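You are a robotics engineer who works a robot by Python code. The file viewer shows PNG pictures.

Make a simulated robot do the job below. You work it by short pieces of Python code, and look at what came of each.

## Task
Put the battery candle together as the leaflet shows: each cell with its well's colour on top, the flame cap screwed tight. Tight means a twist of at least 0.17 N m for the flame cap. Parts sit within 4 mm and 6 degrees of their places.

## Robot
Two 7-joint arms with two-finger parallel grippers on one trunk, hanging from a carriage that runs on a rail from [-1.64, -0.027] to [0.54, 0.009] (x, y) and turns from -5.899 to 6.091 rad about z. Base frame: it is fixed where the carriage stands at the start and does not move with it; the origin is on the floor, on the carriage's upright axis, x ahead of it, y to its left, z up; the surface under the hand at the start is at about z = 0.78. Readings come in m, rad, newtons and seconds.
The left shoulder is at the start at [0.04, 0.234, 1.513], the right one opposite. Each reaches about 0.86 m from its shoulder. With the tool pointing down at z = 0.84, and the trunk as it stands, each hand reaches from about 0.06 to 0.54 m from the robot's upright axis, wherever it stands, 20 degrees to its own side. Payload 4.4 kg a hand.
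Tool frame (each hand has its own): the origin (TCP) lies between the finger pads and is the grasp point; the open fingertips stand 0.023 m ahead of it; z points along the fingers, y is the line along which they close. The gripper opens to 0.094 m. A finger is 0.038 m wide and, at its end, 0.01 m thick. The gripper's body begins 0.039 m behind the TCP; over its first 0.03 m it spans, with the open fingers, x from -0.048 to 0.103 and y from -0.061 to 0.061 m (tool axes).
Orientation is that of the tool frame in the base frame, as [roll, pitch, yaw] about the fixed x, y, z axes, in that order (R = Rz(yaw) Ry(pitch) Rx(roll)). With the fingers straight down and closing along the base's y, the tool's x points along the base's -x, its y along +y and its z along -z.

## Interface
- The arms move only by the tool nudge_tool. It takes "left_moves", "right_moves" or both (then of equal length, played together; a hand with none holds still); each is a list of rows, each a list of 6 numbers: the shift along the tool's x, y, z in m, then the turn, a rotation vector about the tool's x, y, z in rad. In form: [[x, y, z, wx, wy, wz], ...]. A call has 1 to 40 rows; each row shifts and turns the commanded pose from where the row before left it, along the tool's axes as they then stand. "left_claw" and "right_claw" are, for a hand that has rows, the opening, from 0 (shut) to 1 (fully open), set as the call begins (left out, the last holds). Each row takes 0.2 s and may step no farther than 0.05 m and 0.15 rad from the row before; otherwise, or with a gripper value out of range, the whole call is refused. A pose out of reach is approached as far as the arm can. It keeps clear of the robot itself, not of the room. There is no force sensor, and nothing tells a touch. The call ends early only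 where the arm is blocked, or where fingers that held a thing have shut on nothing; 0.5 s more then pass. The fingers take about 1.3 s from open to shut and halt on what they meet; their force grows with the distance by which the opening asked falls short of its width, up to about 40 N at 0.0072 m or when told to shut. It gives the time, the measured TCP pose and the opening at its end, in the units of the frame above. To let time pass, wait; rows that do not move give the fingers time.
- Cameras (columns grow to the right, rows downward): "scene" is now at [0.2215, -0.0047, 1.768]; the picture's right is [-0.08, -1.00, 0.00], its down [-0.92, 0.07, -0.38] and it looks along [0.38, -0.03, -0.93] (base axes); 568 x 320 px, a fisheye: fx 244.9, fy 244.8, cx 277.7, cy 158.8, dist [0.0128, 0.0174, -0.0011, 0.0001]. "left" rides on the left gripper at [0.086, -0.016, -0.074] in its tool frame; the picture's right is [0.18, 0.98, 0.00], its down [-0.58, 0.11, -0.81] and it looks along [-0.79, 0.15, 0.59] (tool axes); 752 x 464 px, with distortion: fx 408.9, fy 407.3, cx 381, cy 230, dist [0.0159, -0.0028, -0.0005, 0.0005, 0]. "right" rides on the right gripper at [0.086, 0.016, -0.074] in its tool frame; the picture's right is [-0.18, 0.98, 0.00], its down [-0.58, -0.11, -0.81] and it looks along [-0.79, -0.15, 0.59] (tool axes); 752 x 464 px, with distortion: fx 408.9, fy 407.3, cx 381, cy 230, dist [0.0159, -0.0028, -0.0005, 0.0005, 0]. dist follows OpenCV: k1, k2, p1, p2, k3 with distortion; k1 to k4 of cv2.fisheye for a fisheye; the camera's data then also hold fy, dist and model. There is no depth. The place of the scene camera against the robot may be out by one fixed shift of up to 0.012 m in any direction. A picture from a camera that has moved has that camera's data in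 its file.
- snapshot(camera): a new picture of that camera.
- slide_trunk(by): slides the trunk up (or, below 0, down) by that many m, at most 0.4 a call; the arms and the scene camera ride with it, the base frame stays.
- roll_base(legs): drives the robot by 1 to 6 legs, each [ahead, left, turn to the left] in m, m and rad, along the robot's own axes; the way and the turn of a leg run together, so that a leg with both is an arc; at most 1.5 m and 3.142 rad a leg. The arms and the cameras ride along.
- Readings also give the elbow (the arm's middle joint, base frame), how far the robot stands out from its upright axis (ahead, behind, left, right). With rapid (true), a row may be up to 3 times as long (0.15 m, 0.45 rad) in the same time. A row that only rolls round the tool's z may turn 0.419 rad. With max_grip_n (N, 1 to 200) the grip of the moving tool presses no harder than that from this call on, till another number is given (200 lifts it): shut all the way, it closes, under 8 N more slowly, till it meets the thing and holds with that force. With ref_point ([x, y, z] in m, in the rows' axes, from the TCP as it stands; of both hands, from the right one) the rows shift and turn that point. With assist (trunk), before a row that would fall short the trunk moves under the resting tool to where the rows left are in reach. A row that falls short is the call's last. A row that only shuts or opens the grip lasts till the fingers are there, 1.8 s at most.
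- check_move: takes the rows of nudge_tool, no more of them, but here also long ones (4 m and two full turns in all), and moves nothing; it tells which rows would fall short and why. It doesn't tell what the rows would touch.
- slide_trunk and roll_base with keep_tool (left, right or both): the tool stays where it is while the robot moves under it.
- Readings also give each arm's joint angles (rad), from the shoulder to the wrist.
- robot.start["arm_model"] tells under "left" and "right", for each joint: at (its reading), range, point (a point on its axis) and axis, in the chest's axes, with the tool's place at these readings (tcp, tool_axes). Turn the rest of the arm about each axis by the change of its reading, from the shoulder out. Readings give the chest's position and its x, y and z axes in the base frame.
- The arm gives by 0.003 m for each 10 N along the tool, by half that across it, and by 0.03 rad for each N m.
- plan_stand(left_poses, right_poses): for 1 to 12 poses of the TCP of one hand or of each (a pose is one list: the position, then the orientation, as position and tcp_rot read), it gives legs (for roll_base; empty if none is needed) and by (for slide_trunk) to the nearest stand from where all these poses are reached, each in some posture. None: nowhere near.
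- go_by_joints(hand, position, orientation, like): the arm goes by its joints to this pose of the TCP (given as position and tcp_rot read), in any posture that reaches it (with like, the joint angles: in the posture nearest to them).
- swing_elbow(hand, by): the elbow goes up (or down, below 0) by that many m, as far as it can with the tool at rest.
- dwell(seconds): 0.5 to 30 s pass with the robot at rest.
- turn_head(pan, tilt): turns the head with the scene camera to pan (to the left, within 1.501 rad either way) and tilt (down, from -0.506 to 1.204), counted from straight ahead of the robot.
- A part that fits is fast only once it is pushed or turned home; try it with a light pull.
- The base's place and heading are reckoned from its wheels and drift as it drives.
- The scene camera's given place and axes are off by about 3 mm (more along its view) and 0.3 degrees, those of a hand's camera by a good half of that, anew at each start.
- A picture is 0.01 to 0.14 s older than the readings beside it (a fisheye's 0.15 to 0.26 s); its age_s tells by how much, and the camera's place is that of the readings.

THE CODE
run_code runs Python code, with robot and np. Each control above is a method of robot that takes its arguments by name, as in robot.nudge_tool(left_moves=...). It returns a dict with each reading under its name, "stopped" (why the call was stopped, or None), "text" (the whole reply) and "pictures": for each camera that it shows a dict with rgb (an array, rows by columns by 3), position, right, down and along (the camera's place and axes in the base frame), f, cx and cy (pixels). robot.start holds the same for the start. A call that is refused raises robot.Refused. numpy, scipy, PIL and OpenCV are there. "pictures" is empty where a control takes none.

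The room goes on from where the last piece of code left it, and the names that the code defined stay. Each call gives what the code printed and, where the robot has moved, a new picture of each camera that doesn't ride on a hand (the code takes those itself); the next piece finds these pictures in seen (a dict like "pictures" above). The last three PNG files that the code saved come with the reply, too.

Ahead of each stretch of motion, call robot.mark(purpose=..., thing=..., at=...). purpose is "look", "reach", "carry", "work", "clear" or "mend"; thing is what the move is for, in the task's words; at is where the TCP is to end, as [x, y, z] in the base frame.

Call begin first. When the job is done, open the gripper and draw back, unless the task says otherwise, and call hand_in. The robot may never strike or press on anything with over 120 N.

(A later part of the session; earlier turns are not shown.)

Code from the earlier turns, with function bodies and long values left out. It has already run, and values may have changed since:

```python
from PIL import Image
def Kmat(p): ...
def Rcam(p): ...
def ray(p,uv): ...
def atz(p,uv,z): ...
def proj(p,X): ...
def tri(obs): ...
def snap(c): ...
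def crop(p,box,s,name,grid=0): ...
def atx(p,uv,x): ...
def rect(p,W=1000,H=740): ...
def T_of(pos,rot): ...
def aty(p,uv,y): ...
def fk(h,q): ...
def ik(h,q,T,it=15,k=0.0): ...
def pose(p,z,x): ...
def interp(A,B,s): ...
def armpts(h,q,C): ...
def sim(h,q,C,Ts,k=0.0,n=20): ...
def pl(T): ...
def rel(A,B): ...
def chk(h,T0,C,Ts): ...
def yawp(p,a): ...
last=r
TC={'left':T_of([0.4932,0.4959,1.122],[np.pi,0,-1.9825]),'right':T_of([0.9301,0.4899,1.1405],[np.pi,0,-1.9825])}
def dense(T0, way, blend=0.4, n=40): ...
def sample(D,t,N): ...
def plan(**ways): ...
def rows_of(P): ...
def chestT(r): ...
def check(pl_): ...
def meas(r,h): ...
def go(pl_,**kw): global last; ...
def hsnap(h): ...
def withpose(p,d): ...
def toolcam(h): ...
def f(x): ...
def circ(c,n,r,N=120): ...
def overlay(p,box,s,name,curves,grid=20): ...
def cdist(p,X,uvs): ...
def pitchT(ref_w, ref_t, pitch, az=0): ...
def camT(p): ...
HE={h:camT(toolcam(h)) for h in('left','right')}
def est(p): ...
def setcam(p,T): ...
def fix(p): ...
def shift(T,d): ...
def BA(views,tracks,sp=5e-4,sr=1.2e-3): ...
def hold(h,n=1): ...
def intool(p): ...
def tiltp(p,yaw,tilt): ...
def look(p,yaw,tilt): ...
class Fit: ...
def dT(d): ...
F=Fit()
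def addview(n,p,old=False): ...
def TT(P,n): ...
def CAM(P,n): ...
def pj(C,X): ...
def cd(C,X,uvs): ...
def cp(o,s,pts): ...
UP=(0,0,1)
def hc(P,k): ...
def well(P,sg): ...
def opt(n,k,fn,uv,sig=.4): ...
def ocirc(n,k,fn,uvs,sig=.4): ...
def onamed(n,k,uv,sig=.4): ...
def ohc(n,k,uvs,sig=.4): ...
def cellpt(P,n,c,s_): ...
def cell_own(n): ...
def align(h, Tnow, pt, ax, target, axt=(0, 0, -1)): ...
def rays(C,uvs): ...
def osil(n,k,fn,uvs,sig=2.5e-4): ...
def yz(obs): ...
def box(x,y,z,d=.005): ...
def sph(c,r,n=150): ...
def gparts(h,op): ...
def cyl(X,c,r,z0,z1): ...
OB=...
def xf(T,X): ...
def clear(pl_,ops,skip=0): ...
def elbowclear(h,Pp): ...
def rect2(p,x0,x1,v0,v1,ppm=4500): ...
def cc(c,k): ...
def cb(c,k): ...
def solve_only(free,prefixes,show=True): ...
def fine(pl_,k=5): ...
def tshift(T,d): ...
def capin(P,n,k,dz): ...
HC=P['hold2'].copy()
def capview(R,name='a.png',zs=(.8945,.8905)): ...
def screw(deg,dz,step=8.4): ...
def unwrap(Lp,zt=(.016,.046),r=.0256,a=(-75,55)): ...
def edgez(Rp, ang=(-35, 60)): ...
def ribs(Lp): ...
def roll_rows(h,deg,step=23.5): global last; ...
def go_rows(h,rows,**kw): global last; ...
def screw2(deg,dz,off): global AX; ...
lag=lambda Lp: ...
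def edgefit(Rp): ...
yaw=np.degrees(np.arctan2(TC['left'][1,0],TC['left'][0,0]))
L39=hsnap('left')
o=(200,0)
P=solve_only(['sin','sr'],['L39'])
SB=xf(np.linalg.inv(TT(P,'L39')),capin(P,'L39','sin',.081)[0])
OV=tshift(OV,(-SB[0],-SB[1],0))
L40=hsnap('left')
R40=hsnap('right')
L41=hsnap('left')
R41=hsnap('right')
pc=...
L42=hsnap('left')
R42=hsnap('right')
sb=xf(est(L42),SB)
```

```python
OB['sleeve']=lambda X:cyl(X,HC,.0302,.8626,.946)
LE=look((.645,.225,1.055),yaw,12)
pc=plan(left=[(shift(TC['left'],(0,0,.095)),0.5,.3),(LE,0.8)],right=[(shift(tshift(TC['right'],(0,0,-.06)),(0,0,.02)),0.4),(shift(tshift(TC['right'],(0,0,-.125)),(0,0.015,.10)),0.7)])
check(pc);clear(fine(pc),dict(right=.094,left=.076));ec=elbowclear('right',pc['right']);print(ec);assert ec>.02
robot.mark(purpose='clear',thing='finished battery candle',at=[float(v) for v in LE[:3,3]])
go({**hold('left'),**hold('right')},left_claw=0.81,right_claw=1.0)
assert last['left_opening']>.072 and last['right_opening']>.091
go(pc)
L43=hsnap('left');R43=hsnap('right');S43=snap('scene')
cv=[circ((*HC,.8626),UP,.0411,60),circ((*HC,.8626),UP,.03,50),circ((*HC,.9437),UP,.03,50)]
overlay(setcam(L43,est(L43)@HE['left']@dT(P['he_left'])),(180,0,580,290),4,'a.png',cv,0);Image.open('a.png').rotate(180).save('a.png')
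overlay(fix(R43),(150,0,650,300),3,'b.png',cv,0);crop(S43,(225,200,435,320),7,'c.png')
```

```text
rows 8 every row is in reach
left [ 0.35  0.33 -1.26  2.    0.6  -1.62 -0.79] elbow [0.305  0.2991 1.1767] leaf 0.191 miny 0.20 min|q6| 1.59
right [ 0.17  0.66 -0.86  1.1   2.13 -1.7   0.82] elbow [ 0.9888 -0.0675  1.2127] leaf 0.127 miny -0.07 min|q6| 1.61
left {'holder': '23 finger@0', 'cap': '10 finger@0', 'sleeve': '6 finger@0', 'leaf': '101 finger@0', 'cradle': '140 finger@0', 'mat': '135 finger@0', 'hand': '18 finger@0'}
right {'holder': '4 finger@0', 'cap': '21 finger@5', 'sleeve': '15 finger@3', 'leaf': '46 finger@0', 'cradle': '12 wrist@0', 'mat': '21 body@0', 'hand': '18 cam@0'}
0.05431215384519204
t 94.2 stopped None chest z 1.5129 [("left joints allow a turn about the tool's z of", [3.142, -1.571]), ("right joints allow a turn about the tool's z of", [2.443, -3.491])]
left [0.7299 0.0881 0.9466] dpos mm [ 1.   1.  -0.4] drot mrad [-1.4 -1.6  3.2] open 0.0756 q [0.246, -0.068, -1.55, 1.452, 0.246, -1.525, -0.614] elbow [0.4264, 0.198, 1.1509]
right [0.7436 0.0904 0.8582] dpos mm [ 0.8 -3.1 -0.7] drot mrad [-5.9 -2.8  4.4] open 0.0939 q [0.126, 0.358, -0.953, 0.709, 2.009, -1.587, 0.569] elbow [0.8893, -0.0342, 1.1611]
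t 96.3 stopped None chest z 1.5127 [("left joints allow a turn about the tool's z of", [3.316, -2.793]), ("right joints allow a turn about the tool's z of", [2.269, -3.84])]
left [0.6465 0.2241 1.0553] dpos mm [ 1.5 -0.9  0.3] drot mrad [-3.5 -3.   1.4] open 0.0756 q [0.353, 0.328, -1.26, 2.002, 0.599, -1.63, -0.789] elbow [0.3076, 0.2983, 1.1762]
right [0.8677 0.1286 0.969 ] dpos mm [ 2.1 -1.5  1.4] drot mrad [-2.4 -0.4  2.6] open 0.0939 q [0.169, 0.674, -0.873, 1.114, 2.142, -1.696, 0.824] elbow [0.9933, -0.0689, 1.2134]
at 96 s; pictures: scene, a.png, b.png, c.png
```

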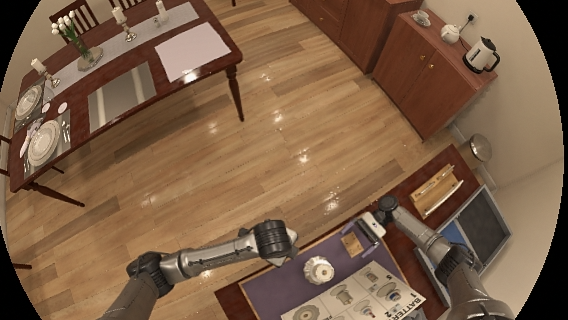

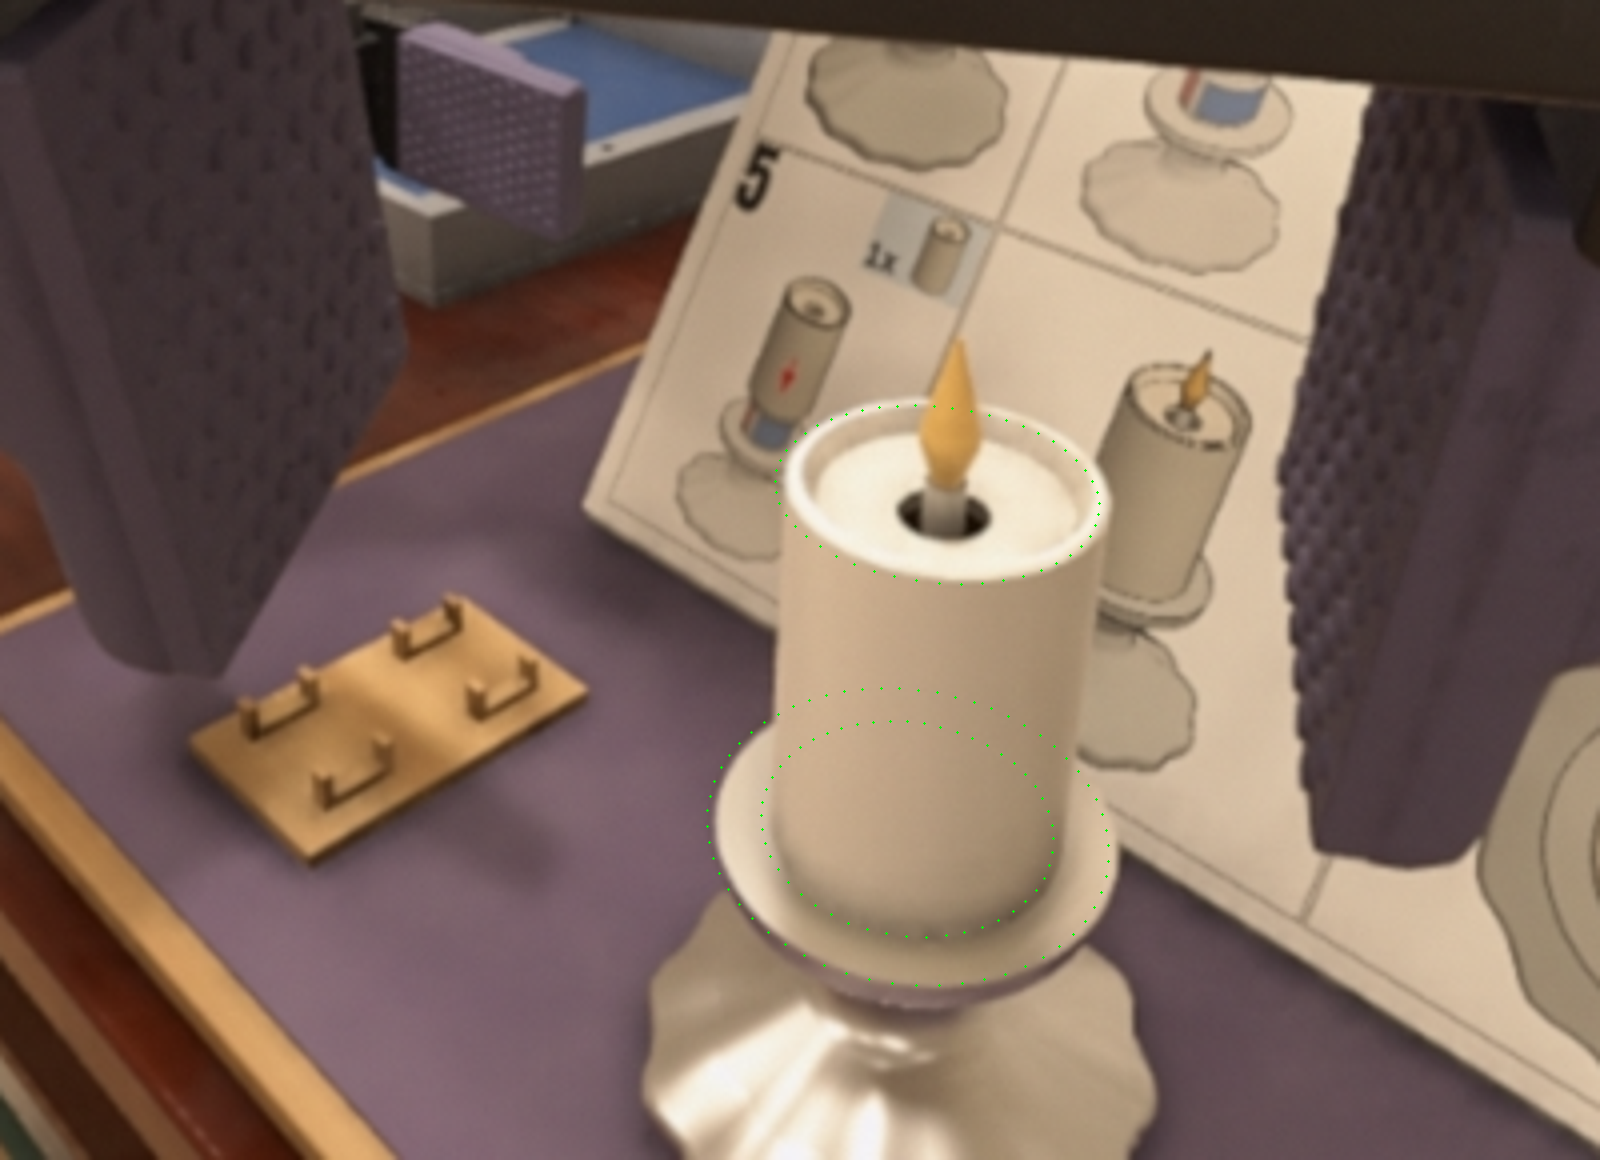

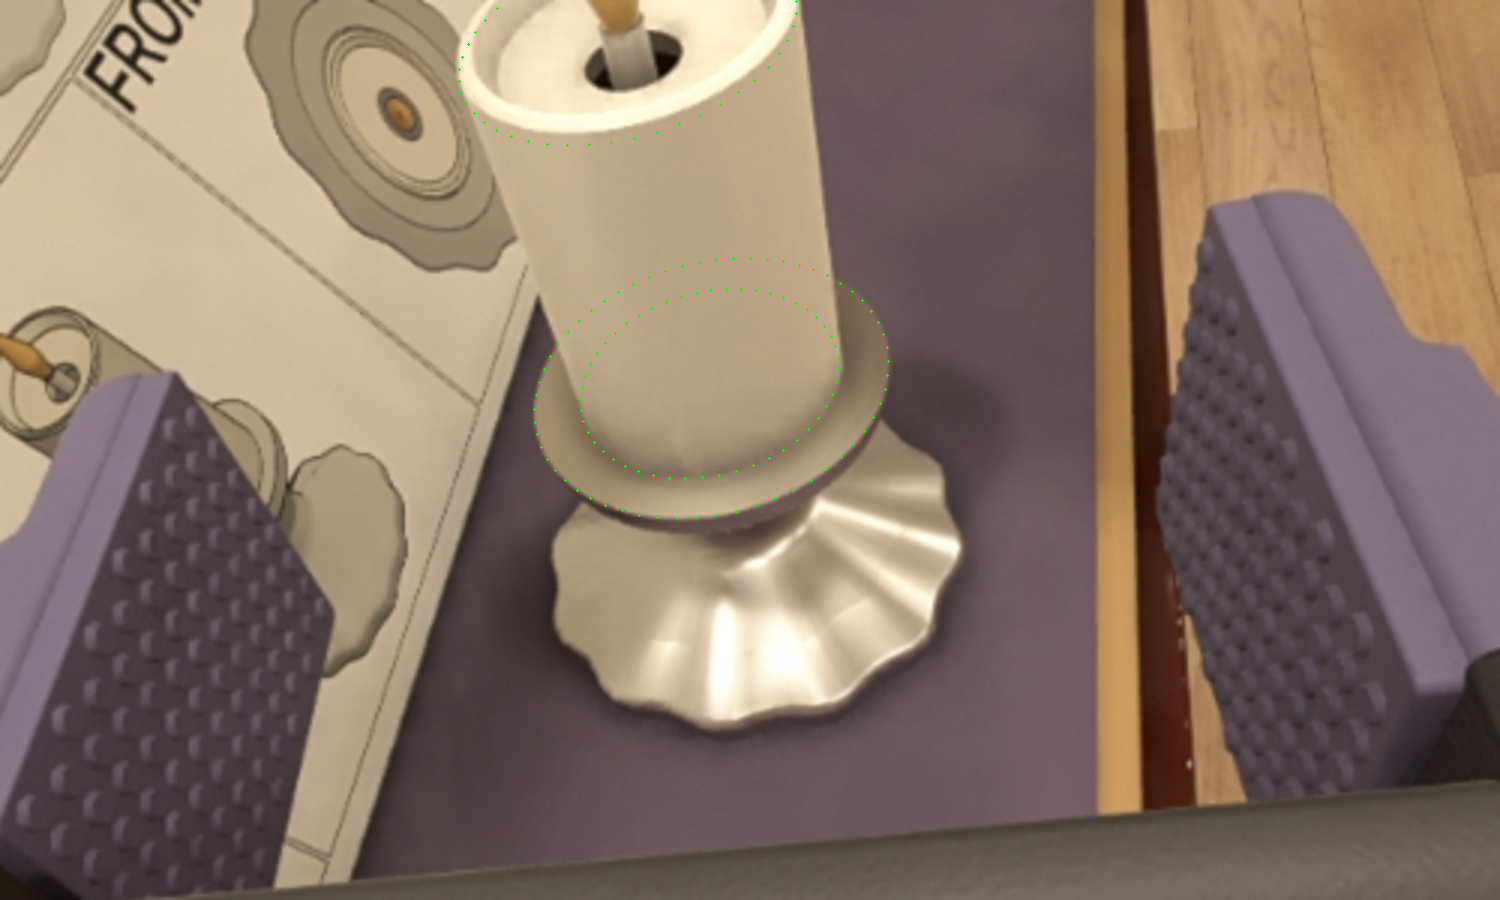

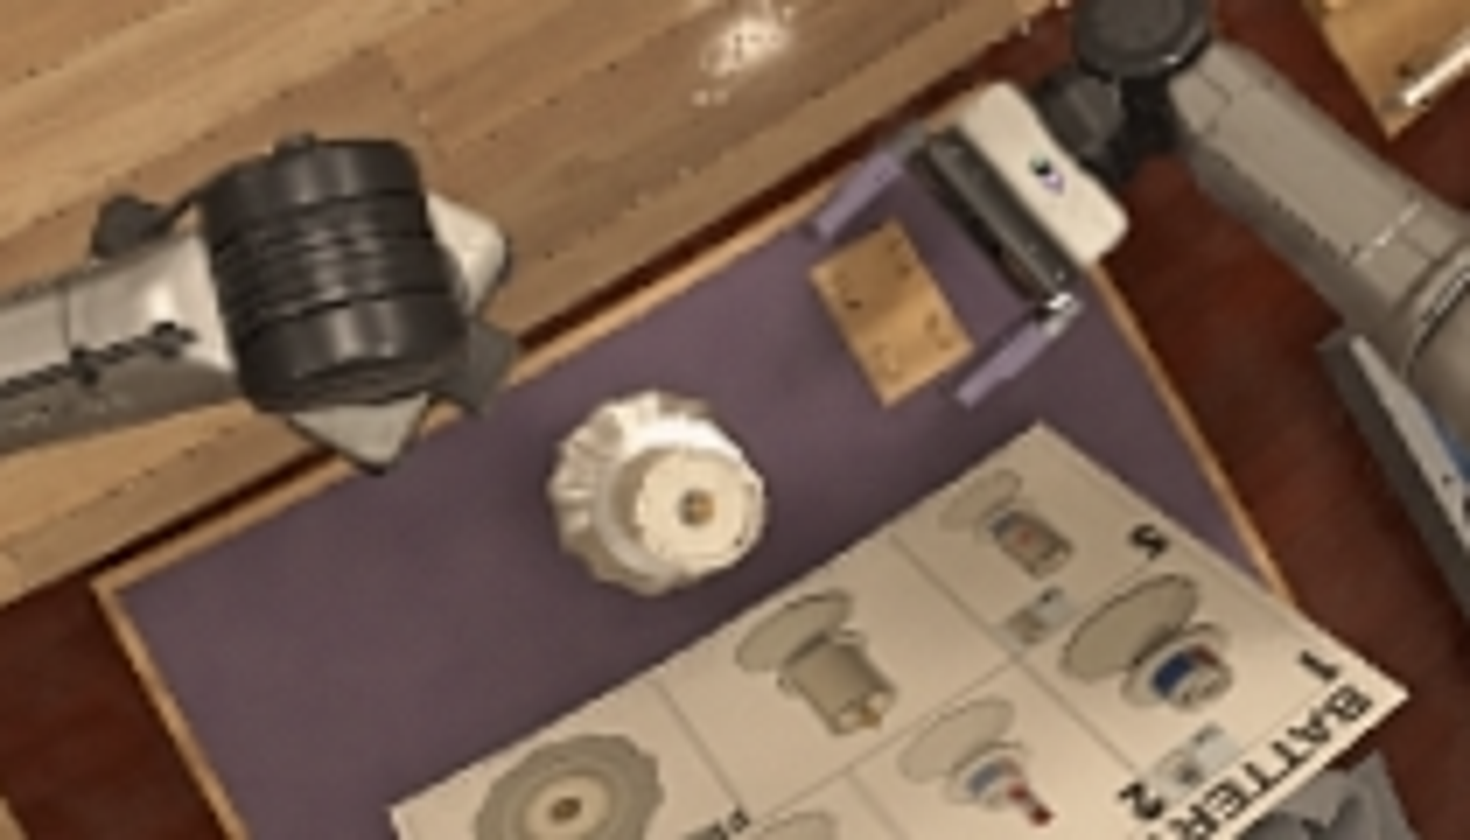

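Request:
hand_in()

```text
Handed in.
```

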